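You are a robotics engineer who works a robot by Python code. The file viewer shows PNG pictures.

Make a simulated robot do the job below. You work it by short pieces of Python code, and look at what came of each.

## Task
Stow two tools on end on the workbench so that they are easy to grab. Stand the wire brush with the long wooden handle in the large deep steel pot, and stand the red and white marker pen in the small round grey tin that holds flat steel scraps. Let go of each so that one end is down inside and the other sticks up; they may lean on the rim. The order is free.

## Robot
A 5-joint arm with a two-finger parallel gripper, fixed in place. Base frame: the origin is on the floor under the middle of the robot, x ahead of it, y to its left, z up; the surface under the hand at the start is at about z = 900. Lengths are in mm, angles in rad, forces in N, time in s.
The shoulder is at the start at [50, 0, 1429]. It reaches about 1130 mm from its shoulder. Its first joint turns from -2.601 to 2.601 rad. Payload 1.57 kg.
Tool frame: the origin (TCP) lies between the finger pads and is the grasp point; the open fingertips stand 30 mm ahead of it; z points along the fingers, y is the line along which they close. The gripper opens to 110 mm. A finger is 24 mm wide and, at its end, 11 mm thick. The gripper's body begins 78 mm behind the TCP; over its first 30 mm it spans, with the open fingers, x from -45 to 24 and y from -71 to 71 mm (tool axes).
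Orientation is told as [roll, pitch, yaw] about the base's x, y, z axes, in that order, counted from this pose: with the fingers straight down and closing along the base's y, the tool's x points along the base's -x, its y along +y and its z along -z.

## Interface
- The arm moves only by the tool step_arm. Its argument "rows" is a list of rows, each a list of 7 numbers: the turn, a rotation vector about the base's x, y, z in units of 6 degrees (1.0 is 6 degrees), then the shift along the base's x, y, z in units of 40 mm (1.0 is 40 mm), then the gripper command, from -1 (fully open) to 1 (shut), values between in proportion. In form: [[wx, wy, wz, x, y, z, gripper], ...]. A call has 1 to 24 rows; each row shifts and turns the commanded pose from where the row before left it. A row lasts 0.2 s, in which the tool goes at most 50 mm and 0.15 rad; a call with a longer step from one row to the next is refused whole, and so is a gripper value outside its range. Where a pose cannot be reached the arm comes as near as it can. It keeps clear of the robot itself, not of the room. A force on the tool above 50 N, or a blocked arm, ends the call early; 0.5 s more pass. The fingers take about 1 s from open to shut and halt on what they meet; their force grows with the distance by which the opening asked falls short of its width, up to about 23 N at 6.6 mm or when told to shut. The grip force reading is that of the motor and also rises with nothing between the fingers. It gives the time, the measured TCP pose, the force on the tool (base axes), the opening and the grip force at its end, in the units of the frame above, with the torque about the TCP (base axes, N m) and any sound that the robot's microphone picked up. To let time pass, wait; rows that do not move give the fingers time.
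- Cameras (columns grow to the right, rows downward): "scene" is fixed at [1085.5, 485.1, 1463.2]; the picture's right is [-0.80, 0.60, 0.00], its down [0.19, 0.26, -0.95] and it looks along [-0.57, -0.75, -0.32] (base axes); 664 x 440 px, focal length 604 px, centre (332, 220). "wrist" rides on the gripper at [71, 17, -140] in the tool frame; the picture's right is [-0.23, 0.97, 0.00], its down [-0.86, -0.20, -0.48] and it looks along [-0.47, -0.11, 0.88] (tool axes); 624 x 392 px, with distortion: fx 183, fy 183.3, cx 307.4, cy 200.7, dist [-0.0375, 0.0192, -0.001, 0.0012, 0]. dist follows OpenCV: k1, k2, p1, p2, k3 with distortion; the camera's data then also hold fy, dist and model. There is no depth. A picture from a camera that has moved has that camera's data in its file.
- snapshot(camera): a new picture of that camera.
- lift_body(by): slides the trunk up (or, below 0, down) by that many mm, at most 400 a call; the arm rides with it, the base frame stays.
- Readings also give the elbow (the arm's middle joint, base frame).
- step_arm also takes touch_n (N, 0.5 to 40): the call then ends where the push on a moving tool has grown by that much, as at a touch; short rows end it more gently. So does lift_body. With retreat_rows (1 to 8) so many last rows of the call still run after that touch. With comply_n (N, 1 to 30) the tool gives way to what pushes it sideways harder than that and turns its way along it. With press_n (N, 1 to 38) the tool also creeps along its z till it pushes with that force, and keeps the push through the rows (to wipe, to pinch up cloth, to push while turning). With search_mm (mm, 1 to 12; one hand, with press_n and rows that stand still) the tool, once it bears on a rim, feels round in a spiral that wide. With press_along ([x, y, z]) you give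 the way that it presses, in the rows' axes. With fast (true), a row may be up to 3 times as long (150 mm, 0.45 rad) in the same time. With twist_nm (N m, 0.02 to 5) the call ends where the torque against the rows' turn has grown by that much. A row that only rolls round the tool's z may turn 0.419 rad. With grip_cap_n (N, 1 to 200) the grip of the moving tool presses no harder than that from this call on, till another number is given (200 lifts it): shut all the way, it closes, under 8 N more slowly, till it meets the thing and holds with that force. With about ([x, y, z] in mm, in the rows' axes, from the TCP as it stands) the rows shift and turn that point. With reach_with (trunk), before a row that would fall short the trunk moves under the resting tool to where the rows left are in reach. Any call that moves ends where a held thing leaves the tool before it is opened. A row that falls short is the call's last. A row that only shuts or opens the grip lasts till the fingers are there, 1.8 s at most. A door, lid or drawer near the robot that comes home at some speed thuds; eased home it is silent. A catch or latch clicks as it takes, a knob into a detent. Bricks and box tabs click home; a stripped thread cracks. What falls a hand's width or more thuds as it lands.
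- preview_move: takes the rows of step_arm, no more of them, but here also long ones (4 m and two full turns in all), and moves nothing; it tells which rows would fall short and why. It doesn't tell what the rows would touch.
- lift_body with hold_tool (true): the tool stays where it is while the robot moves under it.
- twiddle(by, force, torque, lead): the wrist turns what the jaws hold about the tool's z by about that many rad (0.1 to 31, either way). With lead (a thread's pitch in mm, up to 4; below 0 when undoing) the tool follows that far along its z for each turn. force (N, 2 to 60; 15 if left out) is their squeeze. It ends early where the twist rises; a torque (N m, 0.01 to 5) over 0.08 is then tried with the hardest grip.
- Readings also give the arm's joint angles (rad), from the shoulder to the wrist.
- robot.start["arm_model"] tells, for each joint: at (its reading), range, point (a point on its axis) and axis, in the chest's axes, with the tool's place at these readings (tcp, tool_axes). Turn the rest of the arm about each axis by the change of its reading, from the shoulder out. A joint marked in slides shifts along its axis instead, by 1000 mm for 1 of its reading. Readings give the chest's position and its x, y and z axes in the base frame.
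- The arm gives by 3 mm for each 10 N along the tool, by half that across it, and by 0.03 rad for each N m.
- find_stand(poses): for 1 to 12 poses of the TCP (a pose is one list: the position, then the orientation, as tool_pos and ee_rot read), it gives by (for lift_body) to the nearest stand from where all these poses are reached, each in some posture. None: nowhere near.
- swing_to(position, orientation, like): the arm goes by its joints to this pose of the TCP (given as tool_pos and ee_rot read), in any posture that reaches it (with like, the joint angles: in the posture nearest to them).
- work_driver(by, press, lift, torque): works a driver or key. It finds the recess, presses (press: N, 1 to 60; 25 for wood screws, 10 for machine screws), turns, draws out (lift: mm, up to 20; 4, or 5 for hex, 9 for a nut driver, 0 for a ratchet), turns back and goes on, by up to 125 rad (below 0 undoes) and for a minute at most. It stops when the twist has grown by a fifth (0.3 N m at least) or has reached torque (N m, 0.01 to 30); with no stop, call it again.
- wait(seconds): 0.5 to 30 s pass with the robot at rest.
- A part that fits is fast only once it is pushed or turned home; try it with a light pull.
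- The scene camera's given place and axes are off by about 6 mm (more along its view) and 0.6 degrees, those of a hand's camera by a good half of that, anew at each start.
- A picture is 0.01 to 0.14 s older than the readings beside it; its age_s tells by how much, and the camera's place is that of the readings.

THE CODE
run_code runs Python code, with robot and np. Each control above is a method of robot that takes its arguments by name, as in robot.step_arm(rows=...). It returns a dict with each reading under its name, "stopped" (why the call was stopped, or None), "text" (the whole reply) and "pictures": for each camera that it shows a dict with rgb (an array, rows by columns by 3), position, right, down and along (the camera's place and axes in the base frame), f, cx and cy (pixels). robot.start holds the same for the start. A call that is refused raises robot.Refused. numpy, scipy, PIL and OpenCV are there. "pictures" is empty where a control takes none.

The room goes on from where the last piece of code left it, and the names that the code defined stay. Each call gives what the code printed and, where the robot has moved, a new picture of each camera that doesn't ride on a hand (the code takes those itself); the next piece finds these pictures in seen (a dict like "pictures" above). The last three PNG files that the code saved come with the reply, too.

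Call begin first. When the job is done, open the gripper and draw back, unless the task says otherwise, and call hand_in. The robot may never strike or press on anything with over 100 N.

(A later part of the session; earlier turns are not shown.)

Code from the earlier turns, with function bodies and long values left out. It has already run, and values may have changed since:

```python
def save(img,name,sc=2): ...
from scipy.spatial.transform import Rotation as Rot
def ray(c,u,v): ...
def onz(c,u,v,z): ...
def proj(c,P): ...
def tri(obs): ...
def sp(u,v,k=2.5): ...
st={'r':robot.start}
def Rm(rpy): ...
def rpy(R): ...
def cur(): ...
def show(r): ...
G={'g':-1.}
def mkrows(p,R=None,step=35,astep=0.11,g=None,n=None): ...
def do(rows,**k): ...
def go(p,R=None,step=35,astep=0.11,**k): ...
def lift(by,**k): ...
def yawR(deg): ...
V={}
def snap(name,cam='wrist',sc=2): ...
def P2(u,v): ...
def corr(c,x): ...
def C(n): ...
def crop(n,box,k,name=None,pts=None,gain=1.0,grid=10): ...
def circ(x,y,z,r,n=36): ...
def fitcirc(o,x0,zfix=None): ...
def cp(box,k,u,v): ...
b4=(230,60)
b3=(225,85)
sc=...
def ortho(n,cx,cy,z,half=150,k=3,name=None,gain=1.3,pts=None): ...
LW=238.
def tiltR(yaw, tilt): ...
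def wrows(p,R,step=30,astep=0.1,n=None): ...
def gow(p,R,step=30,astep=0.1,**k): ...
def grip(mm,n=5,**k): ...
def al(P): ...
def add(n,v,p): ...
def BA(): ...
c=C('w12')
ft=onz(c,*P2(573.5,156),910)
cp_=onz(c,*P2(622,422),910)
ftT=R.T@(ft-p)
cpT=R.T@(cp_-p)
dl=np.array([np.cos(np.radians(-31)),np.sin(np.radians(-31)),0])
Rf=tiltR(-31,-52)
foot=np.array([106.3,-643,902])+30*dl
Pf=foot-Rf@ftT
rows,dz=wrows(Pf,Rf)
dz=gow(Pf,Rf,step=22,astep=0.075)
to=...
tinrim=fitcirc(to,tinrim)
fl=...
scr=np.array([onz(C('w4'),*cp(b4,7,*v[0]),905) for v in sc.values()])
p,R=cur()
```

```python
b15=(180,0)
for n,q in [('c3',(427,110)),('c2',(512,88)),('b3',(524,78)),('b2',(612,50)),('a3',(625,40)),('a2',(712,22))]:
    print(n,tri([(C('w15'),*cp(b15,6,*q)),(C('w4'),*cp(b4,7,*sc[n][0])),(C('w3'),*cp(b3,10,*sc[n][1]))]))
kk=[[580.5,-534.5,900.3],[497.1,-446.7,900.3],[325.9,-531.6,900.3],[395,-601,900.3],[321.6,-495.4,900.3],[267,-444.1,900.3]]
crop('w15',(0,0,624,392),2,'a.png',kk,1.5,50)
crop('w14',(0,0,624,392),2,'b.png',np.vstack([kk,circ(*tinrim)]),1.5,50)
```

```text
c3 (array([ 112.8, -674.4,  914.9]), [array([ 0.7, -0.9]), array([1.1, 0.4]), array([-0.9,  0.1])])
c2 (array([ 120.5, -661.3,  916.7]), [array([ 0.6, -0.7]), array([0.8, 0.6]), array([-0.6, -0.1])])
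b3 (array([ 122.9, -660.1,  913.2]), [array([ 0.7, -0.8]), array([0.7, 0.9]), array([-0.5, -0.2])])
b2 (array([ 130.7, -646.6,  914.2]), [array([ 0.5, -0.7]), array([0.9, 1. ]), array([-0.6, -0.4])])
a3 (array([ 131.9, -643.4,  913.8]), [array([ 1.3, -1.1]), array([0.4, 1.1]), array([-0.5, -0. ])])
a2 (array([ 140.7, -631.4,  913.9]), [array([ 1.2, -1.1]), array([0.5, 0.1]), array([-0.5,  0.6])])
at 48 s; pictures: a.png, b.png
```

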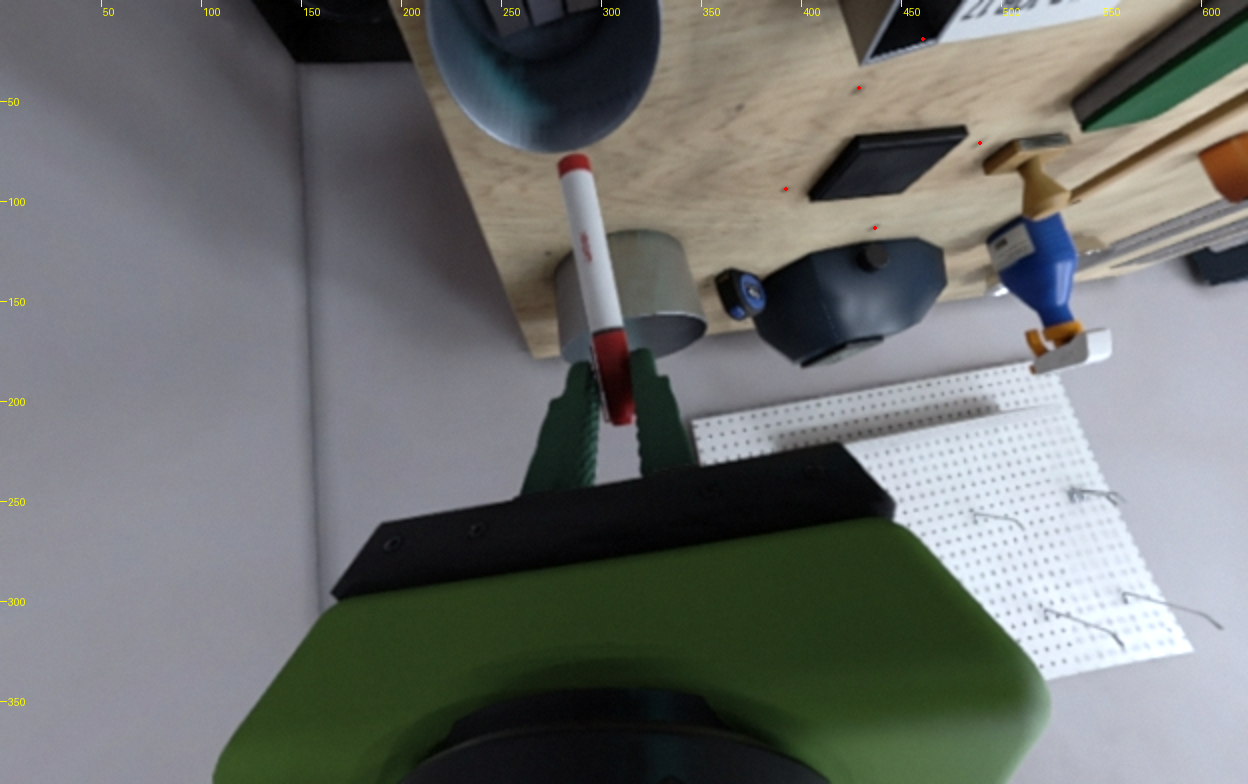

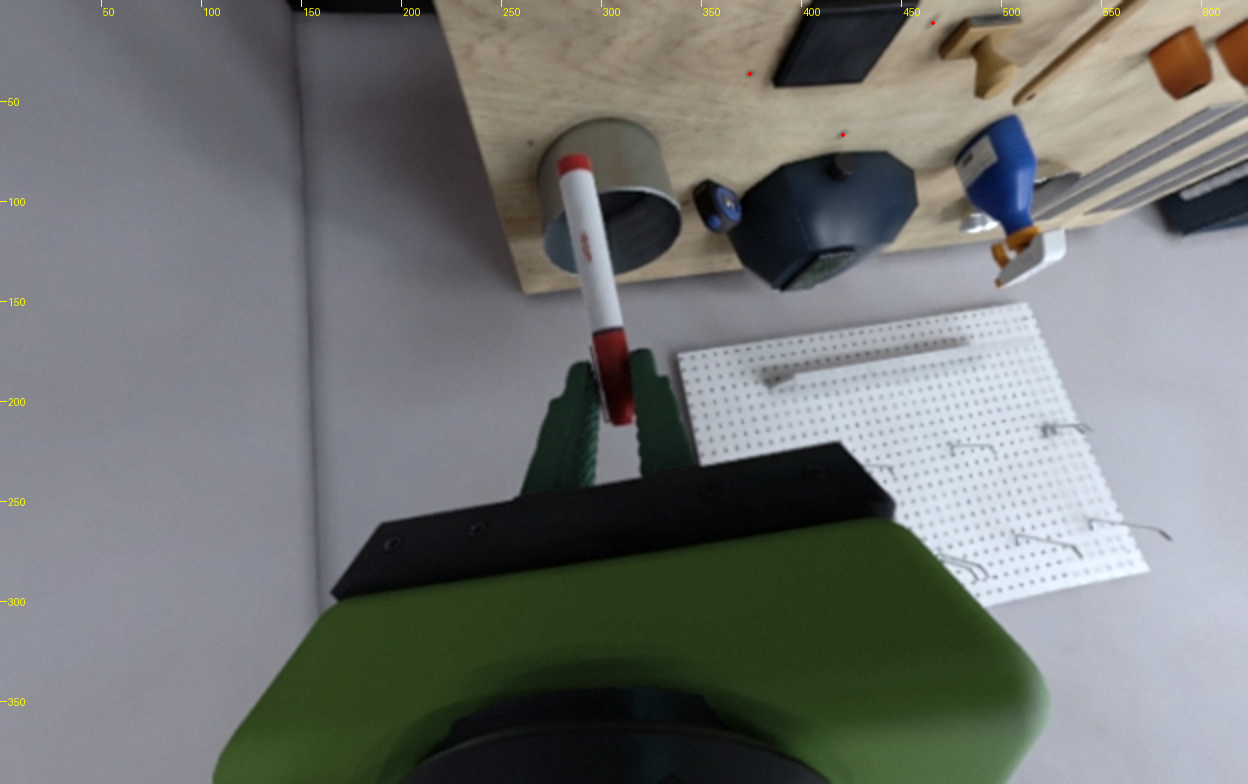

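```python
fl=fitcirc([('w4',[cp(b4,7,*p) for p in [(222,430),(400,252),(594,470),(420,655),(530,310),(280,300),(550,590)]]),('w15',[cp(b15,6,*p) for p in [(540,182),(400,120),(350,50),(690,110),(745,20)]])],[108,-643,905,41])
p,R=V['w15']['pose']
ftT=R.T@(np.array([133.8,-659.8,986.5])-p); cpT[1]=-0.3; print(ftT)
axT=(cpT-ftT)/np.linalg.norm(cpT-ftT)
def align(R,aT,a):
    b=R@aT; v=np.cross(b,a); s_=np.linalg.norm(v)
    return Rot.from_rotvec(v/s_*np.arctan2(s_,b@a)).as_matrix()@R
def leanv(deg,d): return np.sin(np.radians(deg))*d+np.array([0,0,np.cos(np.radians(deg))])
tc=np.array([110,-643.5,0])
Rf=align(Rf,axT,leanv(9.5,dl)); print(rpy(Rf).round(3).tolist())
foot=tc+28.5*dl+[0,0,925]
dz=gow(foot-Rf@ftT,Rf,step=8)
p,R=cur();print('foot',p+R@ftT,foot)
lift(dz,touch_n=2)
p,R=cur();print('foot',p+R@ftT,(R@axT).round(3).tolist())
snap('w16'); snap('s16','scene')
scr2=np.array([[112.8,-674.4,914],[120.5,-661.3,914],[122.9,-660.1,914],[130.7,-646.6,914],[131.9,-643.4,914],[140.7,-631.4,914]])
crop('s16',(320,150,400,270),8,'a.png',[p+R@ftT,p+R@cpT],1.4)
crop('w16',(200,0,370,150),7,'b.png',np.vstack([circ(*tinrim),circ(*fl),scr2,[p+R@ftT]]),2.2)
```

```text
[ 109.3 -641.5  911.2   39.7] [-0.1  0.5  0.1  0.1  0.1  0.3  0.   1.2  0.6 -1.3 -0.4 -1. ]
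[100.2   1.1  77.1]
[-0.018, -0.949, -0.525]
t 49.3 pos [131.1, -658.9, 1121.5] rot [-0.022, -0.948, -0.518] F [0.6, 0.7, 0.0] T [-0.04, -0.02, 0.0] gap 19.4 gf 12.5 stop None J [1.719, 0.0, 0.0, 0.044, 0.909, -1.251, -1.347] trunk [-755.0, 215.0] {}
foot [ 134.5 -661.5  995.2] [ 134.4 -658.2  925. ]
t 54.4 pos [130.9, -656.4, 1050.3] rot [-0.022, -0.946, -0.518] F [-0.9, -0.2, -0.1] T [0.01, 0.01, 0.0] gap 19.4 gf 13.3 stop None J [1.719, 0.0, 0.0, 0.042, 0.906, -1.25, -1.346] trunk [-685.0, 285.0] {}
foot [ 134.  -658.8  924. ] [0.146, -0.084, 0.986]
at 54 s; pictures: scene, s16.png, a.png, b.png
```

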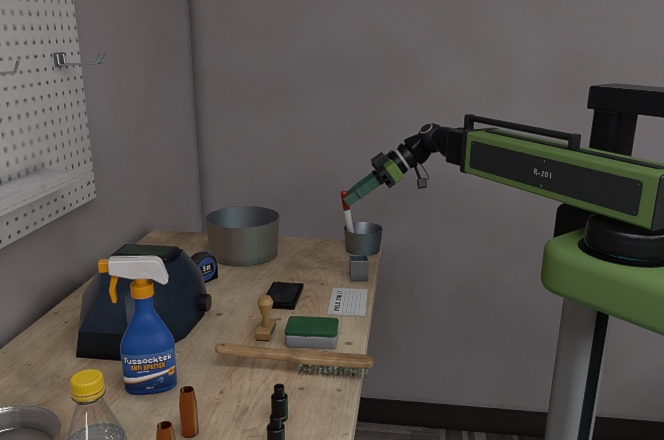

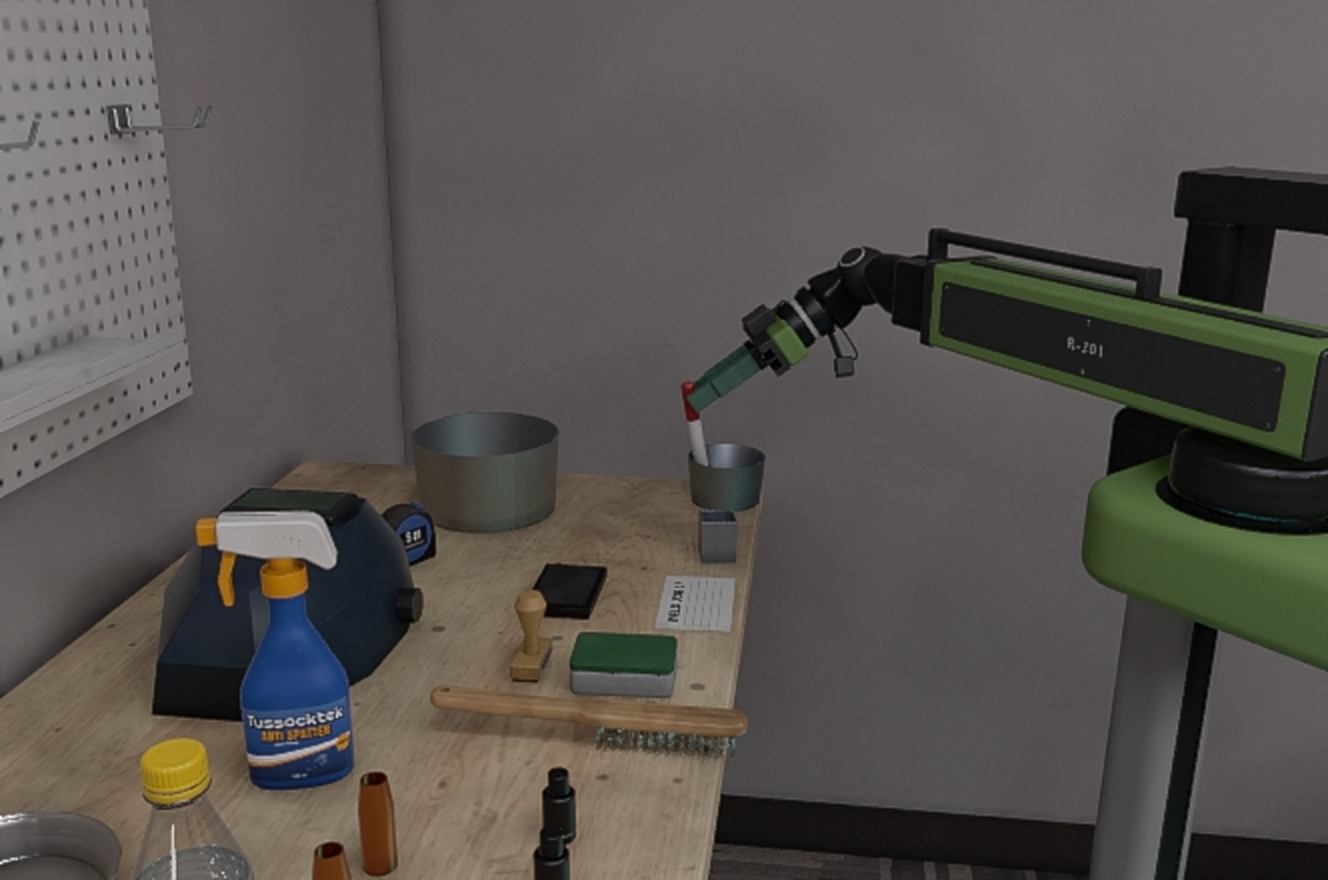

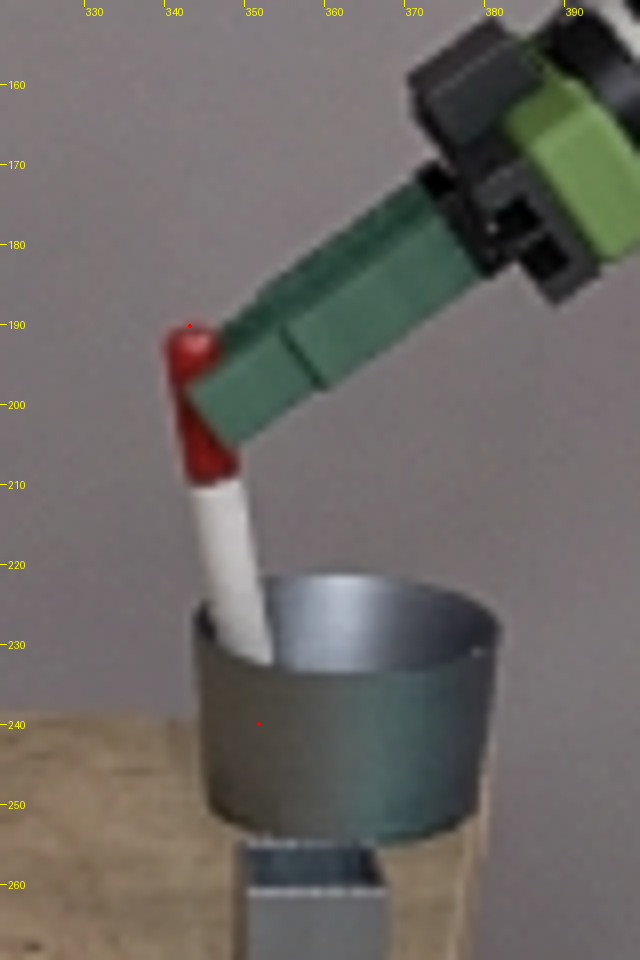

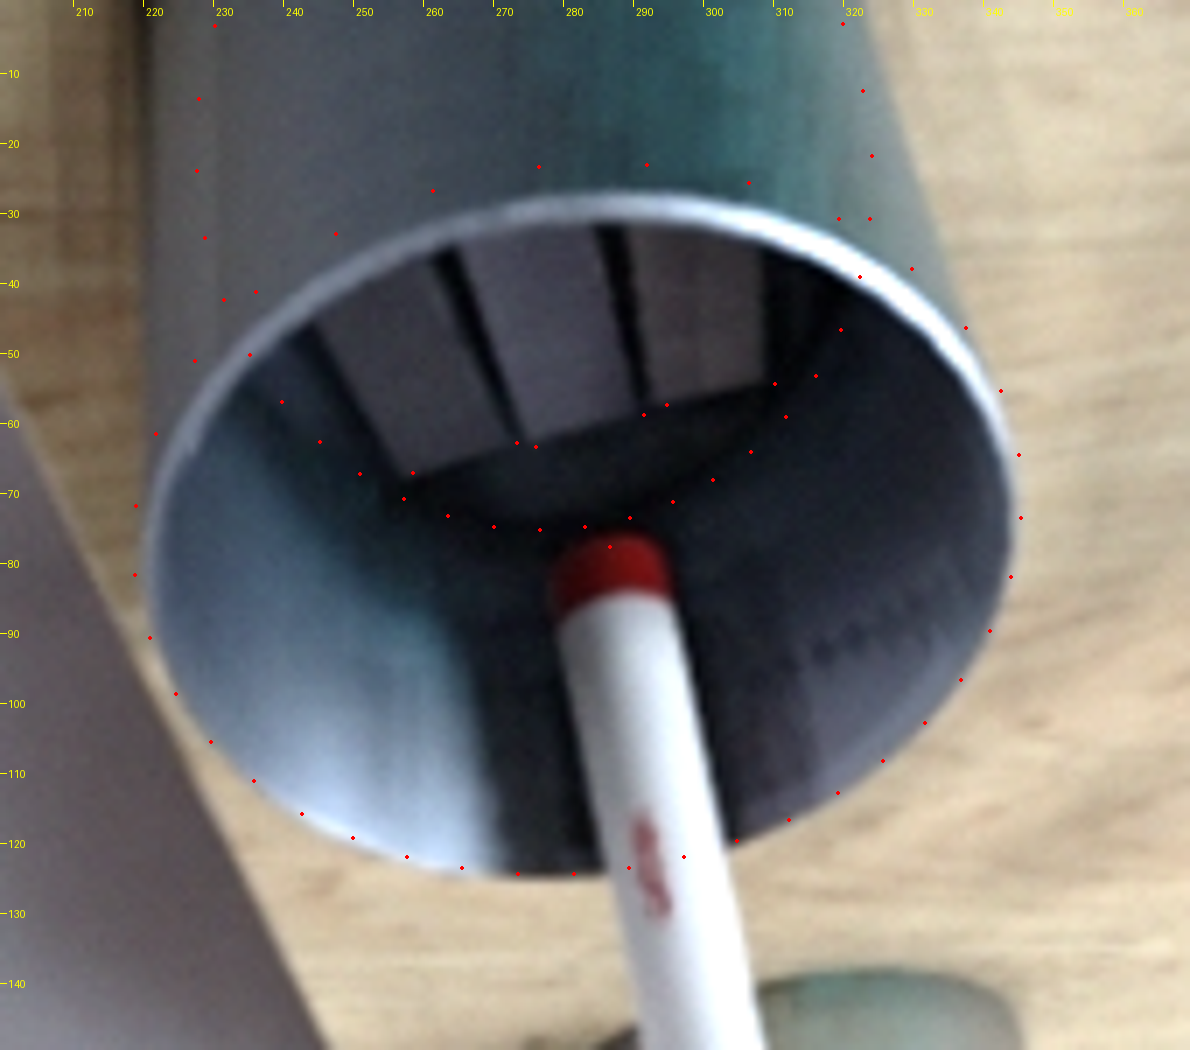

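```python
b16=(200,0)
to2=to+[('w16',[cp(b16,7,*p) for p in [(143,570),(620,188),(1018,510),(530,880),(300,292),(900,285),(250,770),(880,760),(460,208),(790,220)]])]
tinrim=fitcirc(to2,tinrim)
tr2=fitcirc([to2[-2],to2[-1]],tinrim)
for n,q,q2 in [('c3',(427,110),(402,478)),('c2',(512,88),(507,443)),('b3',(524,78),(528,442)),('b2',(612,50),(635,405)),('a3',(625,40),(653,400)),('a2',(712,22),(765,380))]:
    print(n,tri([(C('w15'),*cp(b15,6,*q)),(C('w16'),*cp(b16,7,*q2)),(C('w4'),*cp(b4,7,*sc[n][0]))]), tri([(C('w15'),*cp(b15,6,*q)),(C('w16'),*cp(b16,7,*q2))])[0])
```

```text
[ 110.3 -644.4  961.6   49. ] [ 1.3  1.2 -1.9  2.9 -0.7 -1.   0.7  0.1 -0.1 -0.5  0.1  0.1 -0.2  1.3
  1.2 -1.3 -0.7 -0.6  0.1  1.8 -1.3  0.9  1.2  0.5  0.1  0.1  0.7  0.4
 -0.2 -0.2  0.2 -0.7 -0.6 -0.9 -1.   0.2 -0.3]
[ 112.2 -646.1  959.2   49.7] [ 0.4  0.6 -0.2 -0.5 -0.4  0.5  0.5  0.1  0.4  0.5 -0.7 -0.2 -0.7 -0.6
  0.1  0.2]
c3 (array([ 111.2, -674. ,  916.7]), [array([-0.3, -1.2]), array([0.8, 0.5]), array([-0.1,  0.5])]) [ 113.8 -677.3  911.8]
c2 (array([ 119.4, -661.2,  916.2]), [array([-0.4, -2.2]), array([0.9, 1.2]), array([0.1, 0.6])]) [ 125.5 -667.1  906. ]
b3 (array([ 121.8, -659.6,  914.6]), [array([ 0.3, -1.1]), array([0.7, 0.3]), array([-0.2,  0.8])]) [ 124.  -662.3  910.6]
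b2 (array([ 129.4, -646.1,  914.7]), [array([-0. , -1.9]), array([0.9, 0.8]), array([-0. ,  0.8])]) [ 134.7 -650.3  906.5]
a3 (array([ 130.8, -643.6,  914.3]), [array([ 0.5, -1.5]), array([1.2, 0.3]), array([-0.3,  1.3])]) [ 134.1 -646.8  908.9]
a2 (array([ 139.9, -632. ,  914.1]), [array([ 0.3, -1.2]), array([0.4, 0.5]), array([-0. ,  0.6])]) [ 143.3 -634.2  909.1]
at 54 s; pictures: none, as the robot has not moved
```

```python
def look(n):
    snap('w'+n); snap('s'+n,'scene'); p,R=cur();print('foot',p+R@ftT,(R@axT).round(3).tolist())
    crop('s'+n,(320,170,400,270),8,'a.png',None,1.4)
    crop('w'+n,(200,20,370,170),7,'b.png',None,2.4)
lift(-10,touch_n=1.5)
look('17')
```

```text
t 55.6 pos [131.2, -657.7, 1042.0] rot [-0.024, -0.945, -0.52] F [-0.3, -0.3, -0.1] T [-0.02, 0.02, -0.01] gap 19.4 gf 13.5 stop None J [1.719, 0.0, 0.0, 0.044, 0.906, -1.251, -1.346] trunk [-675.0, 295.0] {}
foot [ 134.1 -660.2  915.7] [0.147, -0.084, 0.986]
at 56 s; pictures: scene, s17.png, a.png, b.png
```

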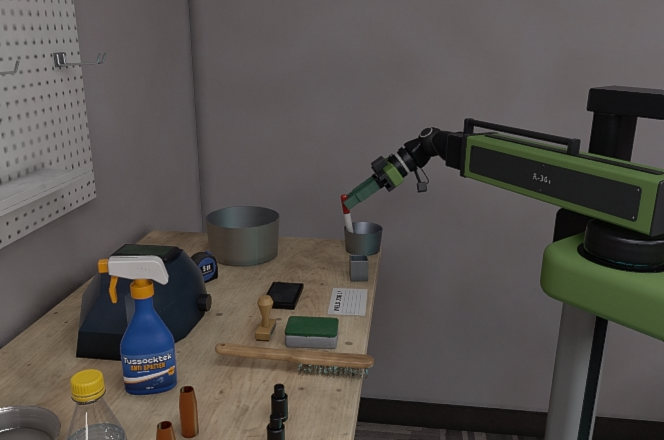

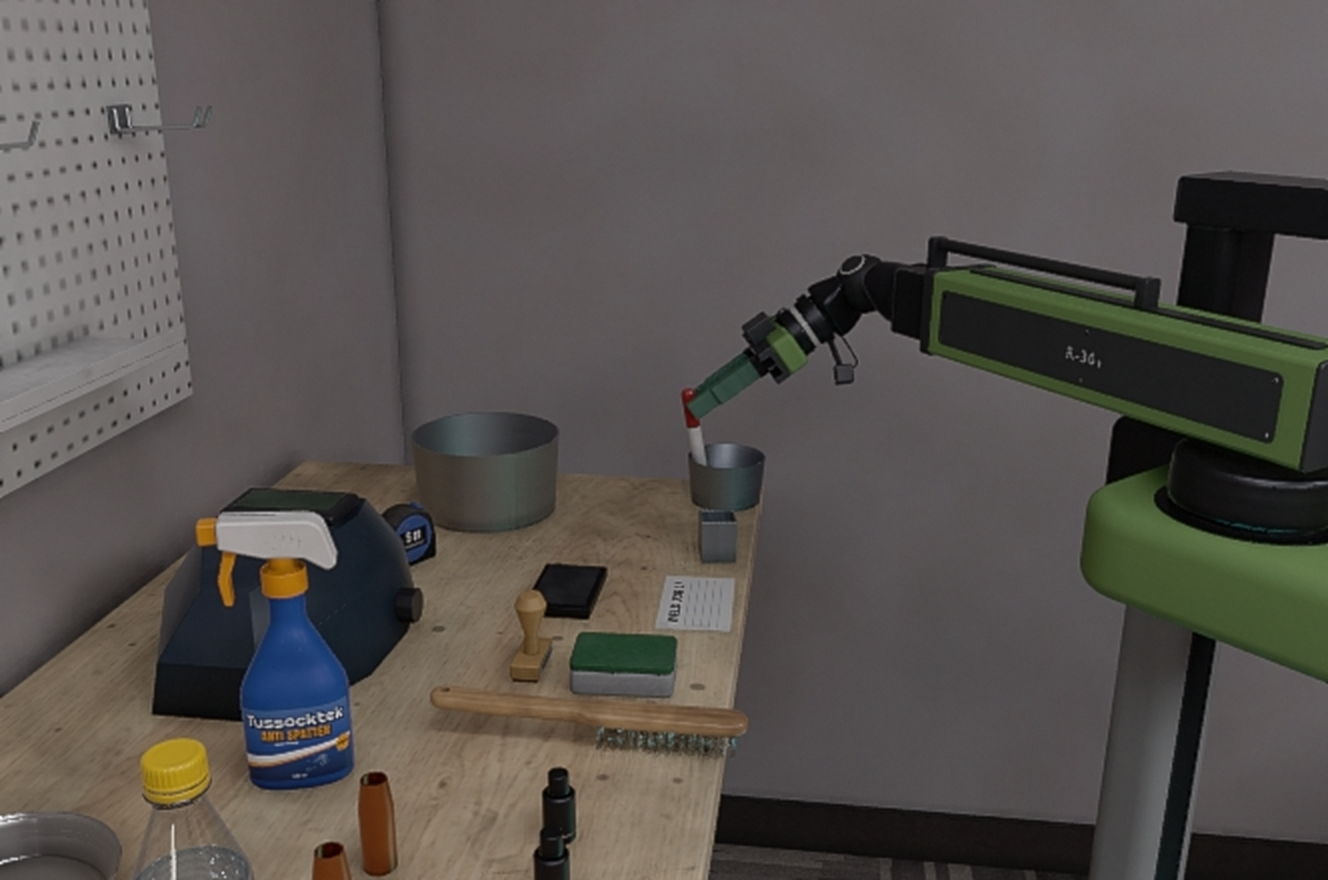

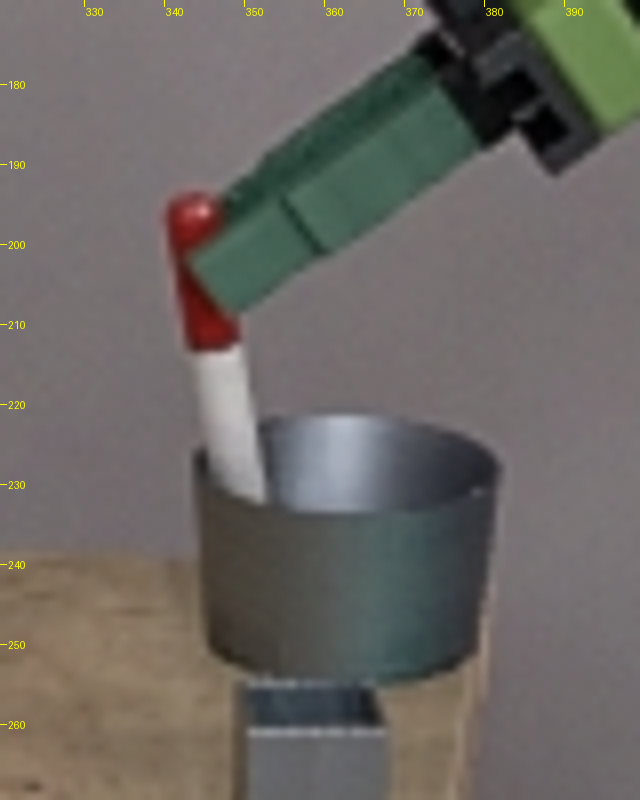

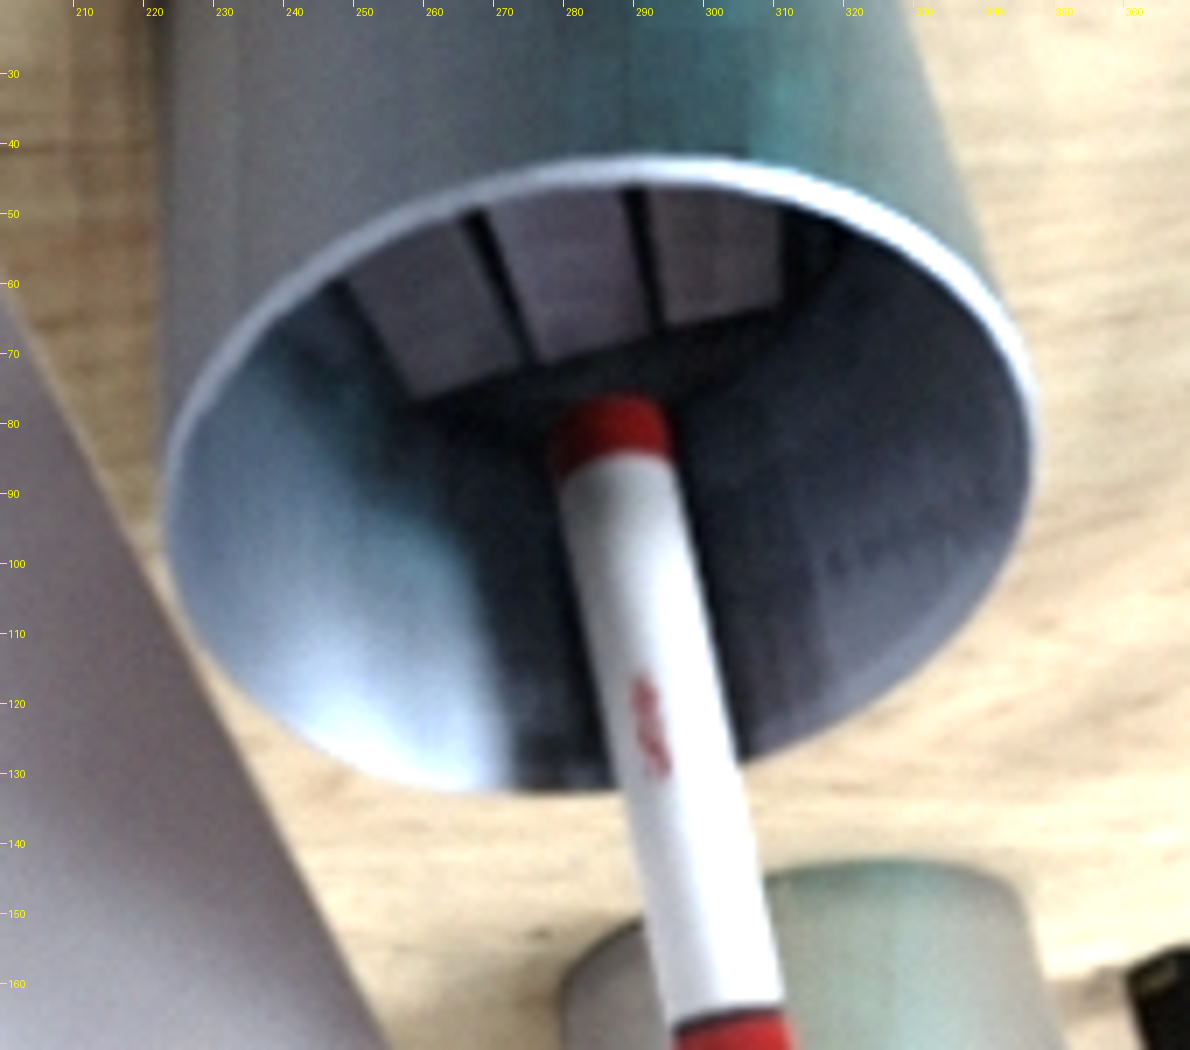

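```python
r=lift(-7,touch_n=1.5)
if not r['stopped']:
    snap('w18a'); r=lift(-5,touch_n=1.5)
look('18')
r=robot.wait(seconds=1);st['r']=r;print(r['mean force'])
```

```text
t 56.6 pos [129.9, -656.7, 1034.6] rot [-0.023, -0.943, -0.518] F [-0.8, -0.5, -0.9] T [-0.02, -0.02, -0.05] gap 19.4 gf 12.7 stop None J [1.719, 0.0, 0.0, 0.044, 0.904, -1.251, -1.346] trunk [-668.0, 302.0] {}
t 57.8 pos [131.2, -656.3, 1029.6] rot [-0.022, -0.947, -0.521] F [0.6, 0.7, 0.8] T [0.04, -0.04, 0.01] gap 19.4 gf 13.3 stop the force on the tool changed by as much as was asked; the commanded pose is now the measured one J [1.721, 0.0, 0.0, 0.044, 0.909, -1.251, -1.347] trunk [-665.0, 305.0] {}
foot [ 134.4 -658.8  903.3] [0.144, -0.084, 0.986]
[0.46, -0.18, 0.99]
at 59 s; pictures: scene, s18.png, a.png, b.png
```

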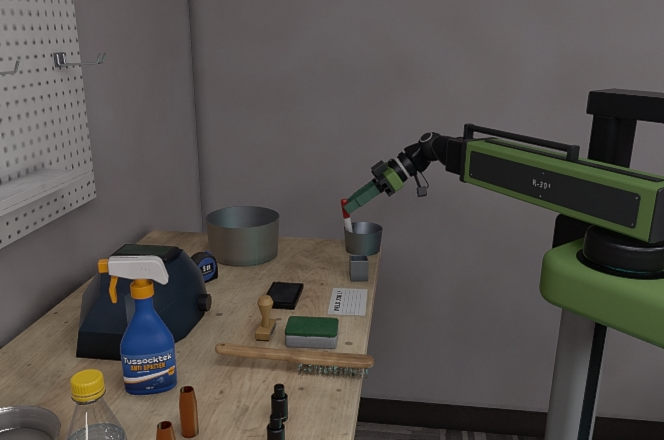

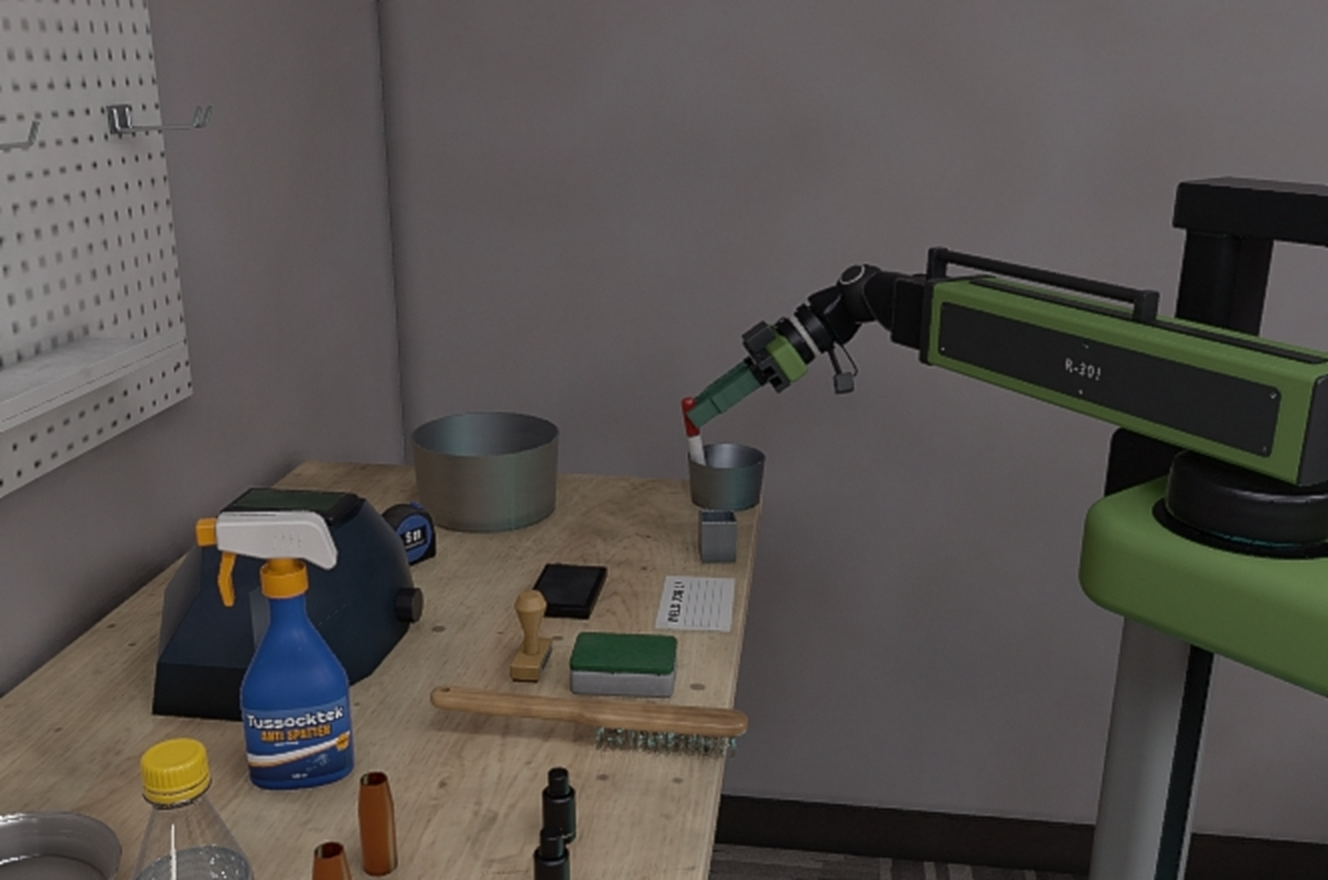

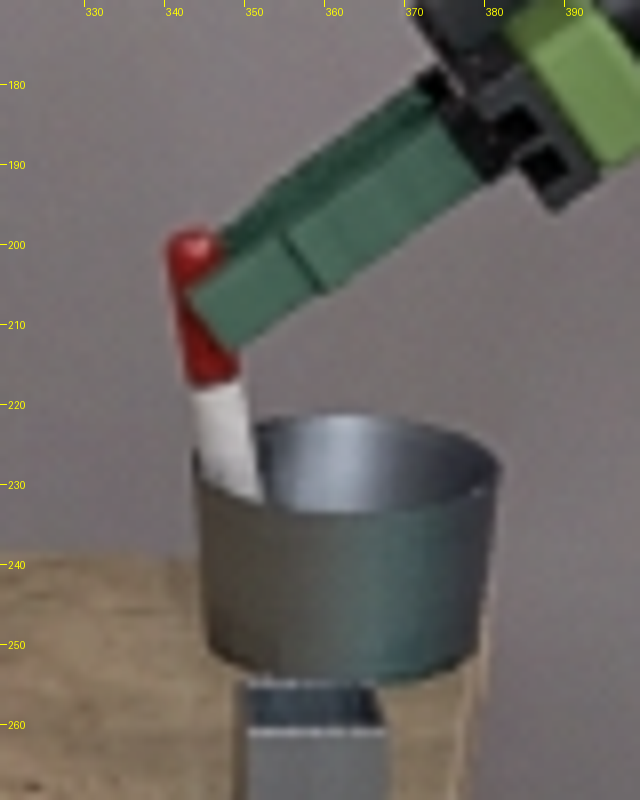

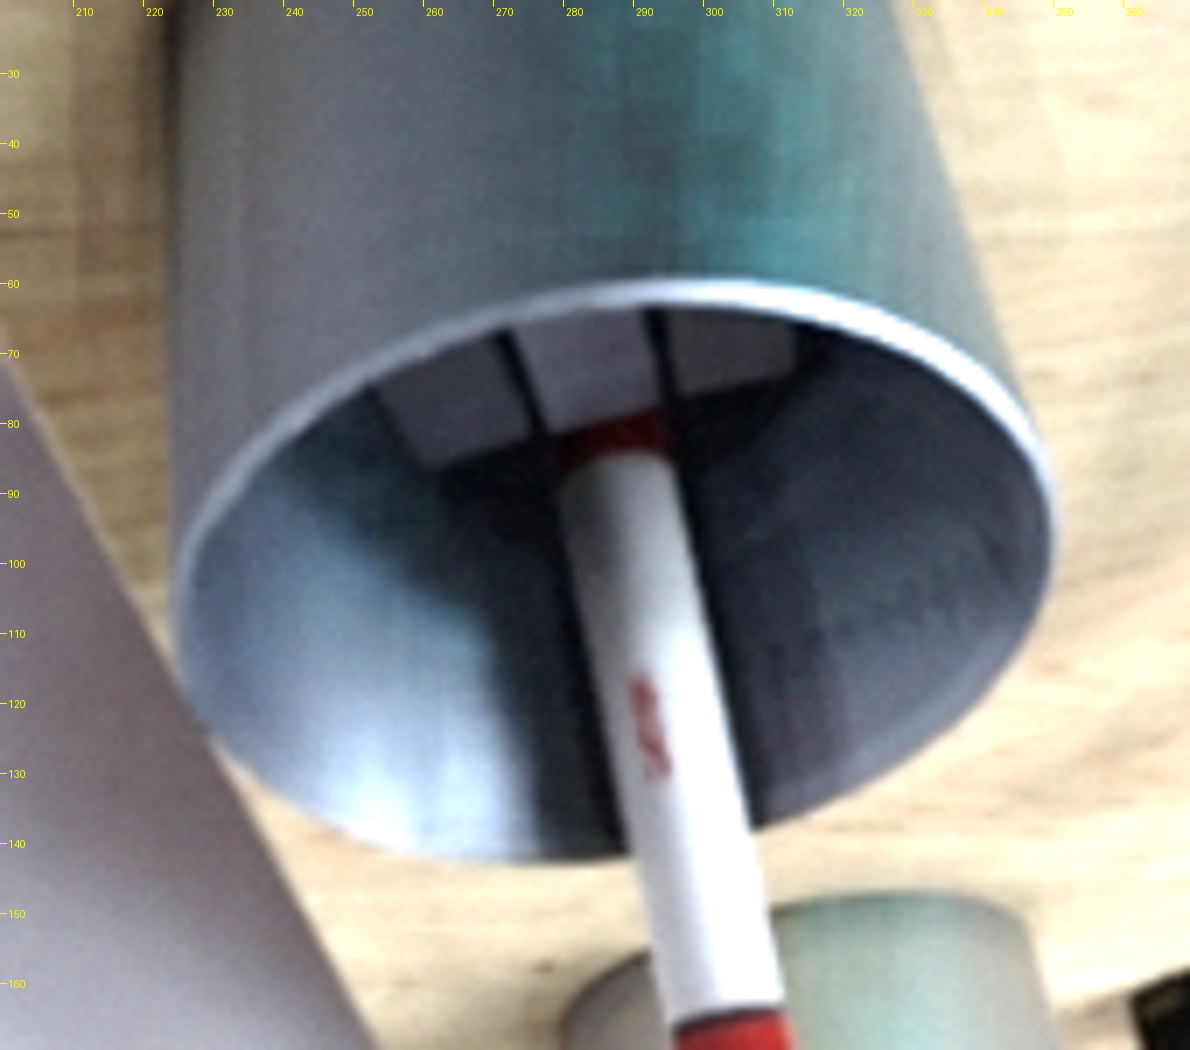

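```python
rows=[[0,0,0,0,0,0,1-2*g/110] for g in (16,19,22,24,26,28,31,34,38,42,46,46)]
G['g']=rows[-1][-1]
do(rows)
r=robot.wait(seconds=2);st['r']=r;print(r['text'])
look('19')
```

```text
t 61.3 pos [131.5, -656.0, 1029.3] rot [-0.022, -0.946, -0.52] F [-0.1, -0.3, 0.4] T [0.0, 0.0, -0.01] gap 46.2 gf 0.0 stop None J [1.721, 0.0, 0.0, 0.042, 0.908, -1.253, -1.346] trunk [-665.0, 305.0] {}
time: 63.3
tool_pos: [131.5, -656.0, 1029.3]
ee_rot: [-0.022, -0.946, -0.52]
contact_force: [-0.7, 0.8, 0.6]
mean force: [0.24, 0.11, 0.0]
torque: [0.01, -0.02, -0.03]
finger_gap: 46.2
gripper_force: 0.0
joint angles: [1.721, 0.0, 0.0, 0.042, 0.908, -1.253, -1.346]
elbow: [-19.7, -457.0, 1166.1]
trunk travel left (down, up): [-665.0, 305.0]
chest position: [-0.1, 0.6, 1169.3]
chest axes: [[1.0, 0.0, 0.0002], [0.0, 1.0, 0.0], [-0.0002, 0.0, 1.0]]
foot [ 134.6 -658.4  903. ] [0.145, -0.084, 0.986]
at 63 s; pictures: scene, s19.png, a.png, b.png
```

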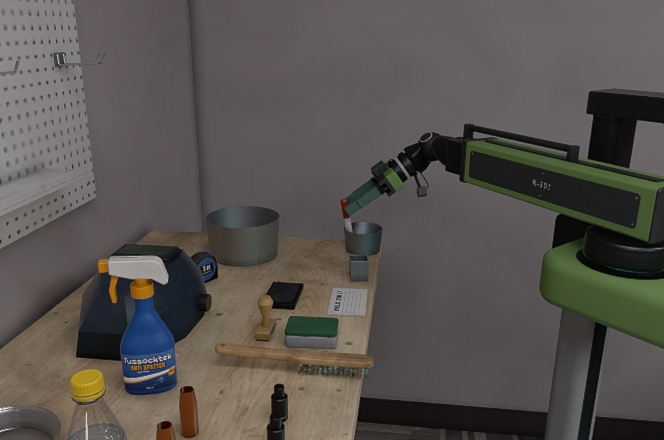

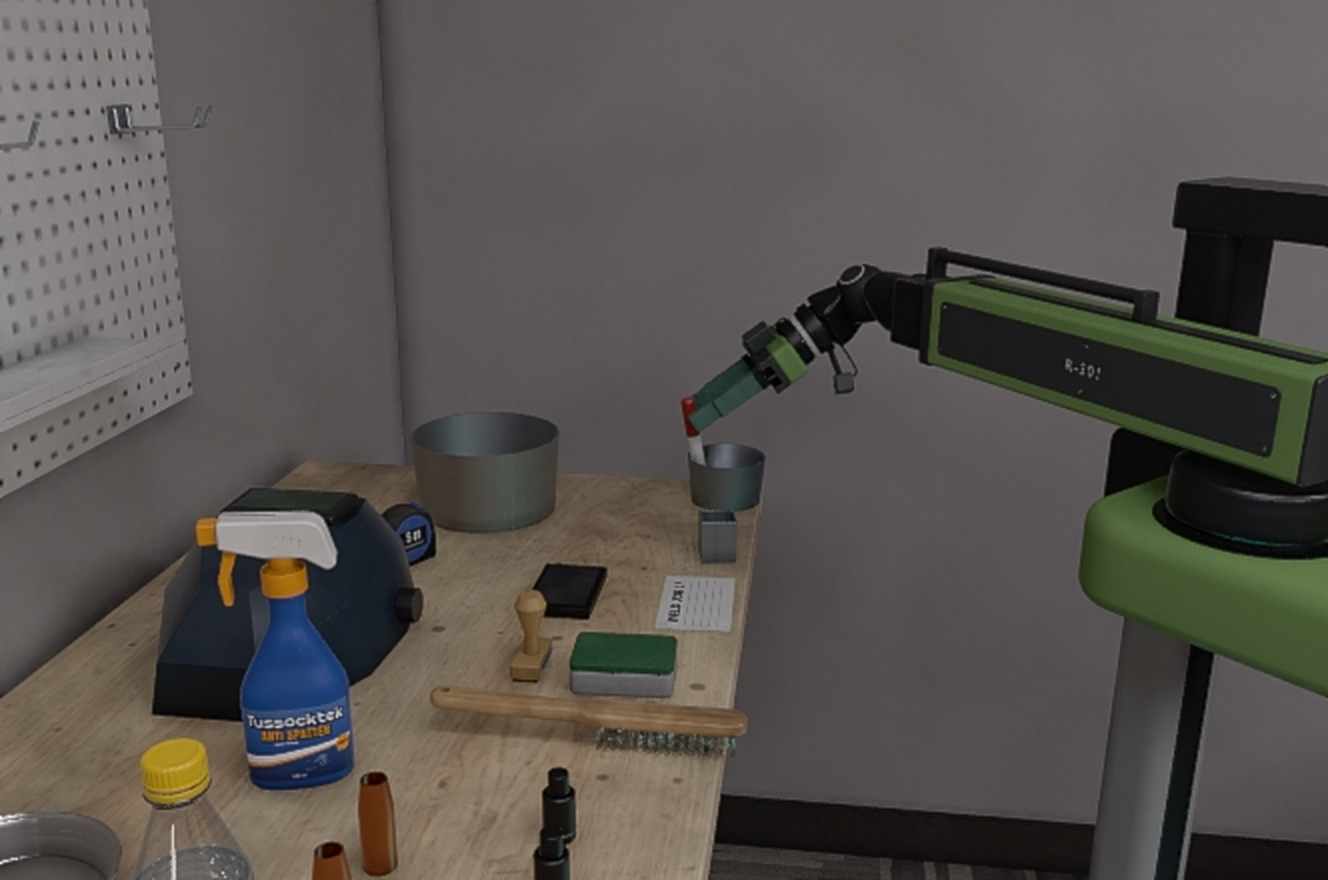

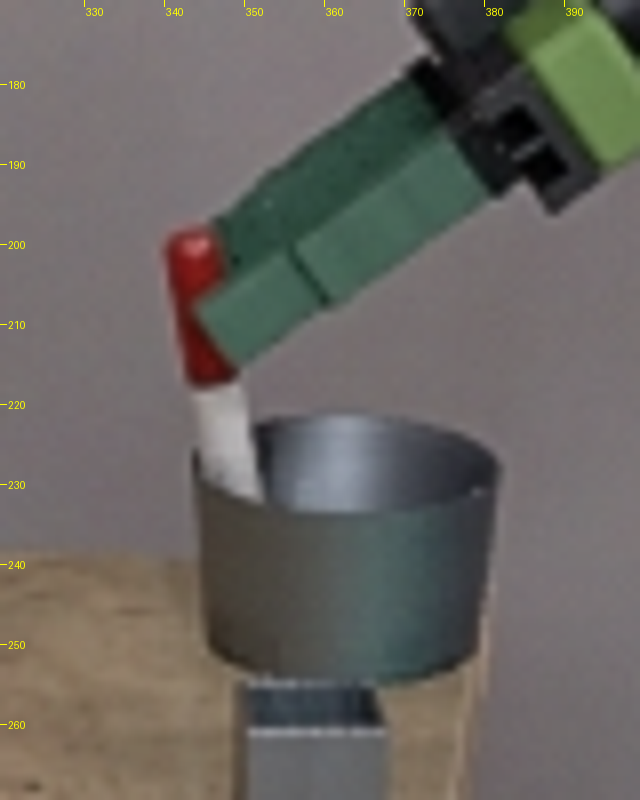

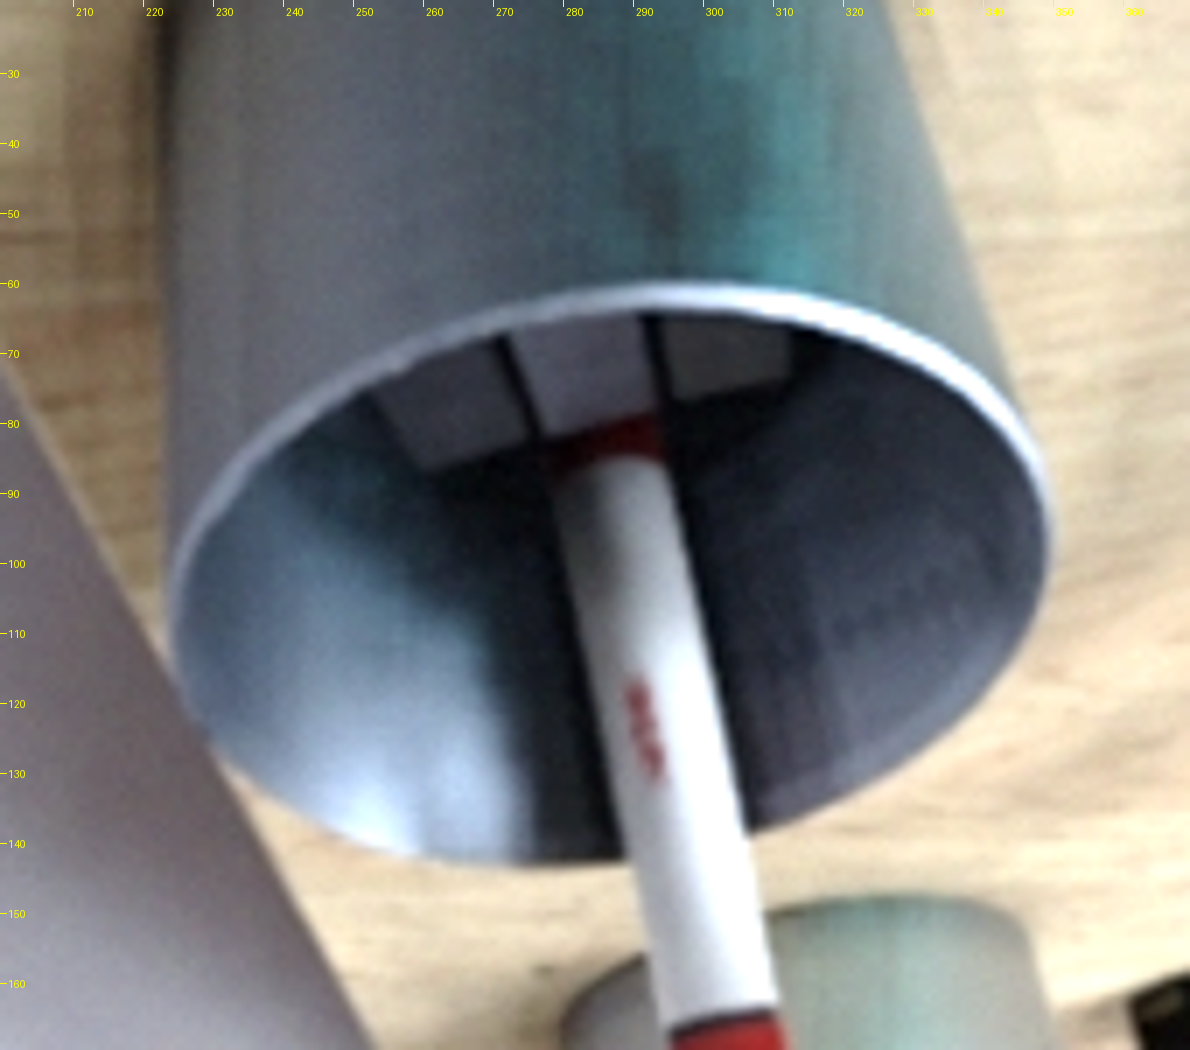

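```python
grip(70,3)
p,R=cur(); gow(p-25*dl,R,step=10)
lift(290)
hb=np.array([488.4,-175.8,931]); ub=np.array([675.2-488.4,-364.6+175.8,0]);ub/=np.linalg.norm(ub)
gb=hb+165*ub
Rb=tiltR(np.degrees(np.arctan2(ub[1],ub[0])),15)
Pb=gb-10*Rb[:,2];print(gb,Pb)
G['g']=1-2*60/110
# go by way of a point that keeps the wrist outside its inner limit
gow(np.array([400,-560,1190.]),tiltR(-45,-10))
dz=gow(Pb,Rb);print(dz)
lift(dz+130)
snap('w20')
ortho('w20',590,-275,935,150,3,'a.png',pts=[hb,gb,hb+266*ub])
```

```text
t 64.3 pos [131.2, -656.0, 1029.2] rot [-0.02, -0.946, -0.521] F [0.8, 0.2, 0.3] T [-0.01, -0.01, -0.03] gap 70.1 gf 0.0 stop None J [1.721, 0.0, 0.0, 0.042, 0.908, -1.253, -1.346] trunk [-665.0, 305.0] {}
t 65.4 pos [110.2, -643.5, 1030.9] rot [-0.02, -0.948, -0.521] F [-0.2, -0.6, -0.4] T [0.01, 0.01, -0.02] gap 70.1 gf 0.1 stop None J [1.761, 0.0, 0.0, 0.033, 0.916, -1.283, -1.372] trunk [-665.0, 305.0] {}
t 69.1 pos [110.0, -644.1, 1320.2] rot [-0.022, -0.946, -0.52] F [0.2, -0.1, -0.1] T [-0.01, -0.01, -0.01] gap 70.1 gf 0.0 stop None J [1.761, 0.0, 0.0, 0.033, 0.915, -1.285, -1.372] trunk [-955.0, 15.0] {}
[ 604.4 -293.1  931. ] [ 606.3 -294.9  940.7]
t 72.1 pos [399.0, -560.0, 1226.5] rot [0.003, -0.175, -0.781] F [0.0, -0.3, 0.4] T [0.02, -0.04, 0.01] gap 59.8 gf 0.1 stop None J [1.028, 0.0, 0.0, 0.101, 0.045, -1.403, -0.251] trunk [-955.0, 15.0] {}
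t 75.3 pos [608.1, -293.4, 1229.8] rot [-0.007, 0.26, -0.794] F [0.5, -0.7, 0.1] T [0.02, 0.02, 0.03] gap 59.8 gf 0.0 stop None J [0.508, 0.0, 0.0, 0.169, 0.066, -1.822, 0.293] trunk [-955.0, 15.0] {}
-289.14074173710924
t 77.5 pos [606.5, -293.4, 1070.0] rot [-0.005, 0.26, -0.794] F [0.3, 0.1, -0.3] T [0.0, -0.01, 0.02] gap 59.8 gf 0.1 stop None J [0.51, 0.0, 0.0, 0.169, 0.066, -1.822, 0.291] trunk [-796.0, 174.0] {}
at 78 s; pictures: scene, w20.png, a.png
```

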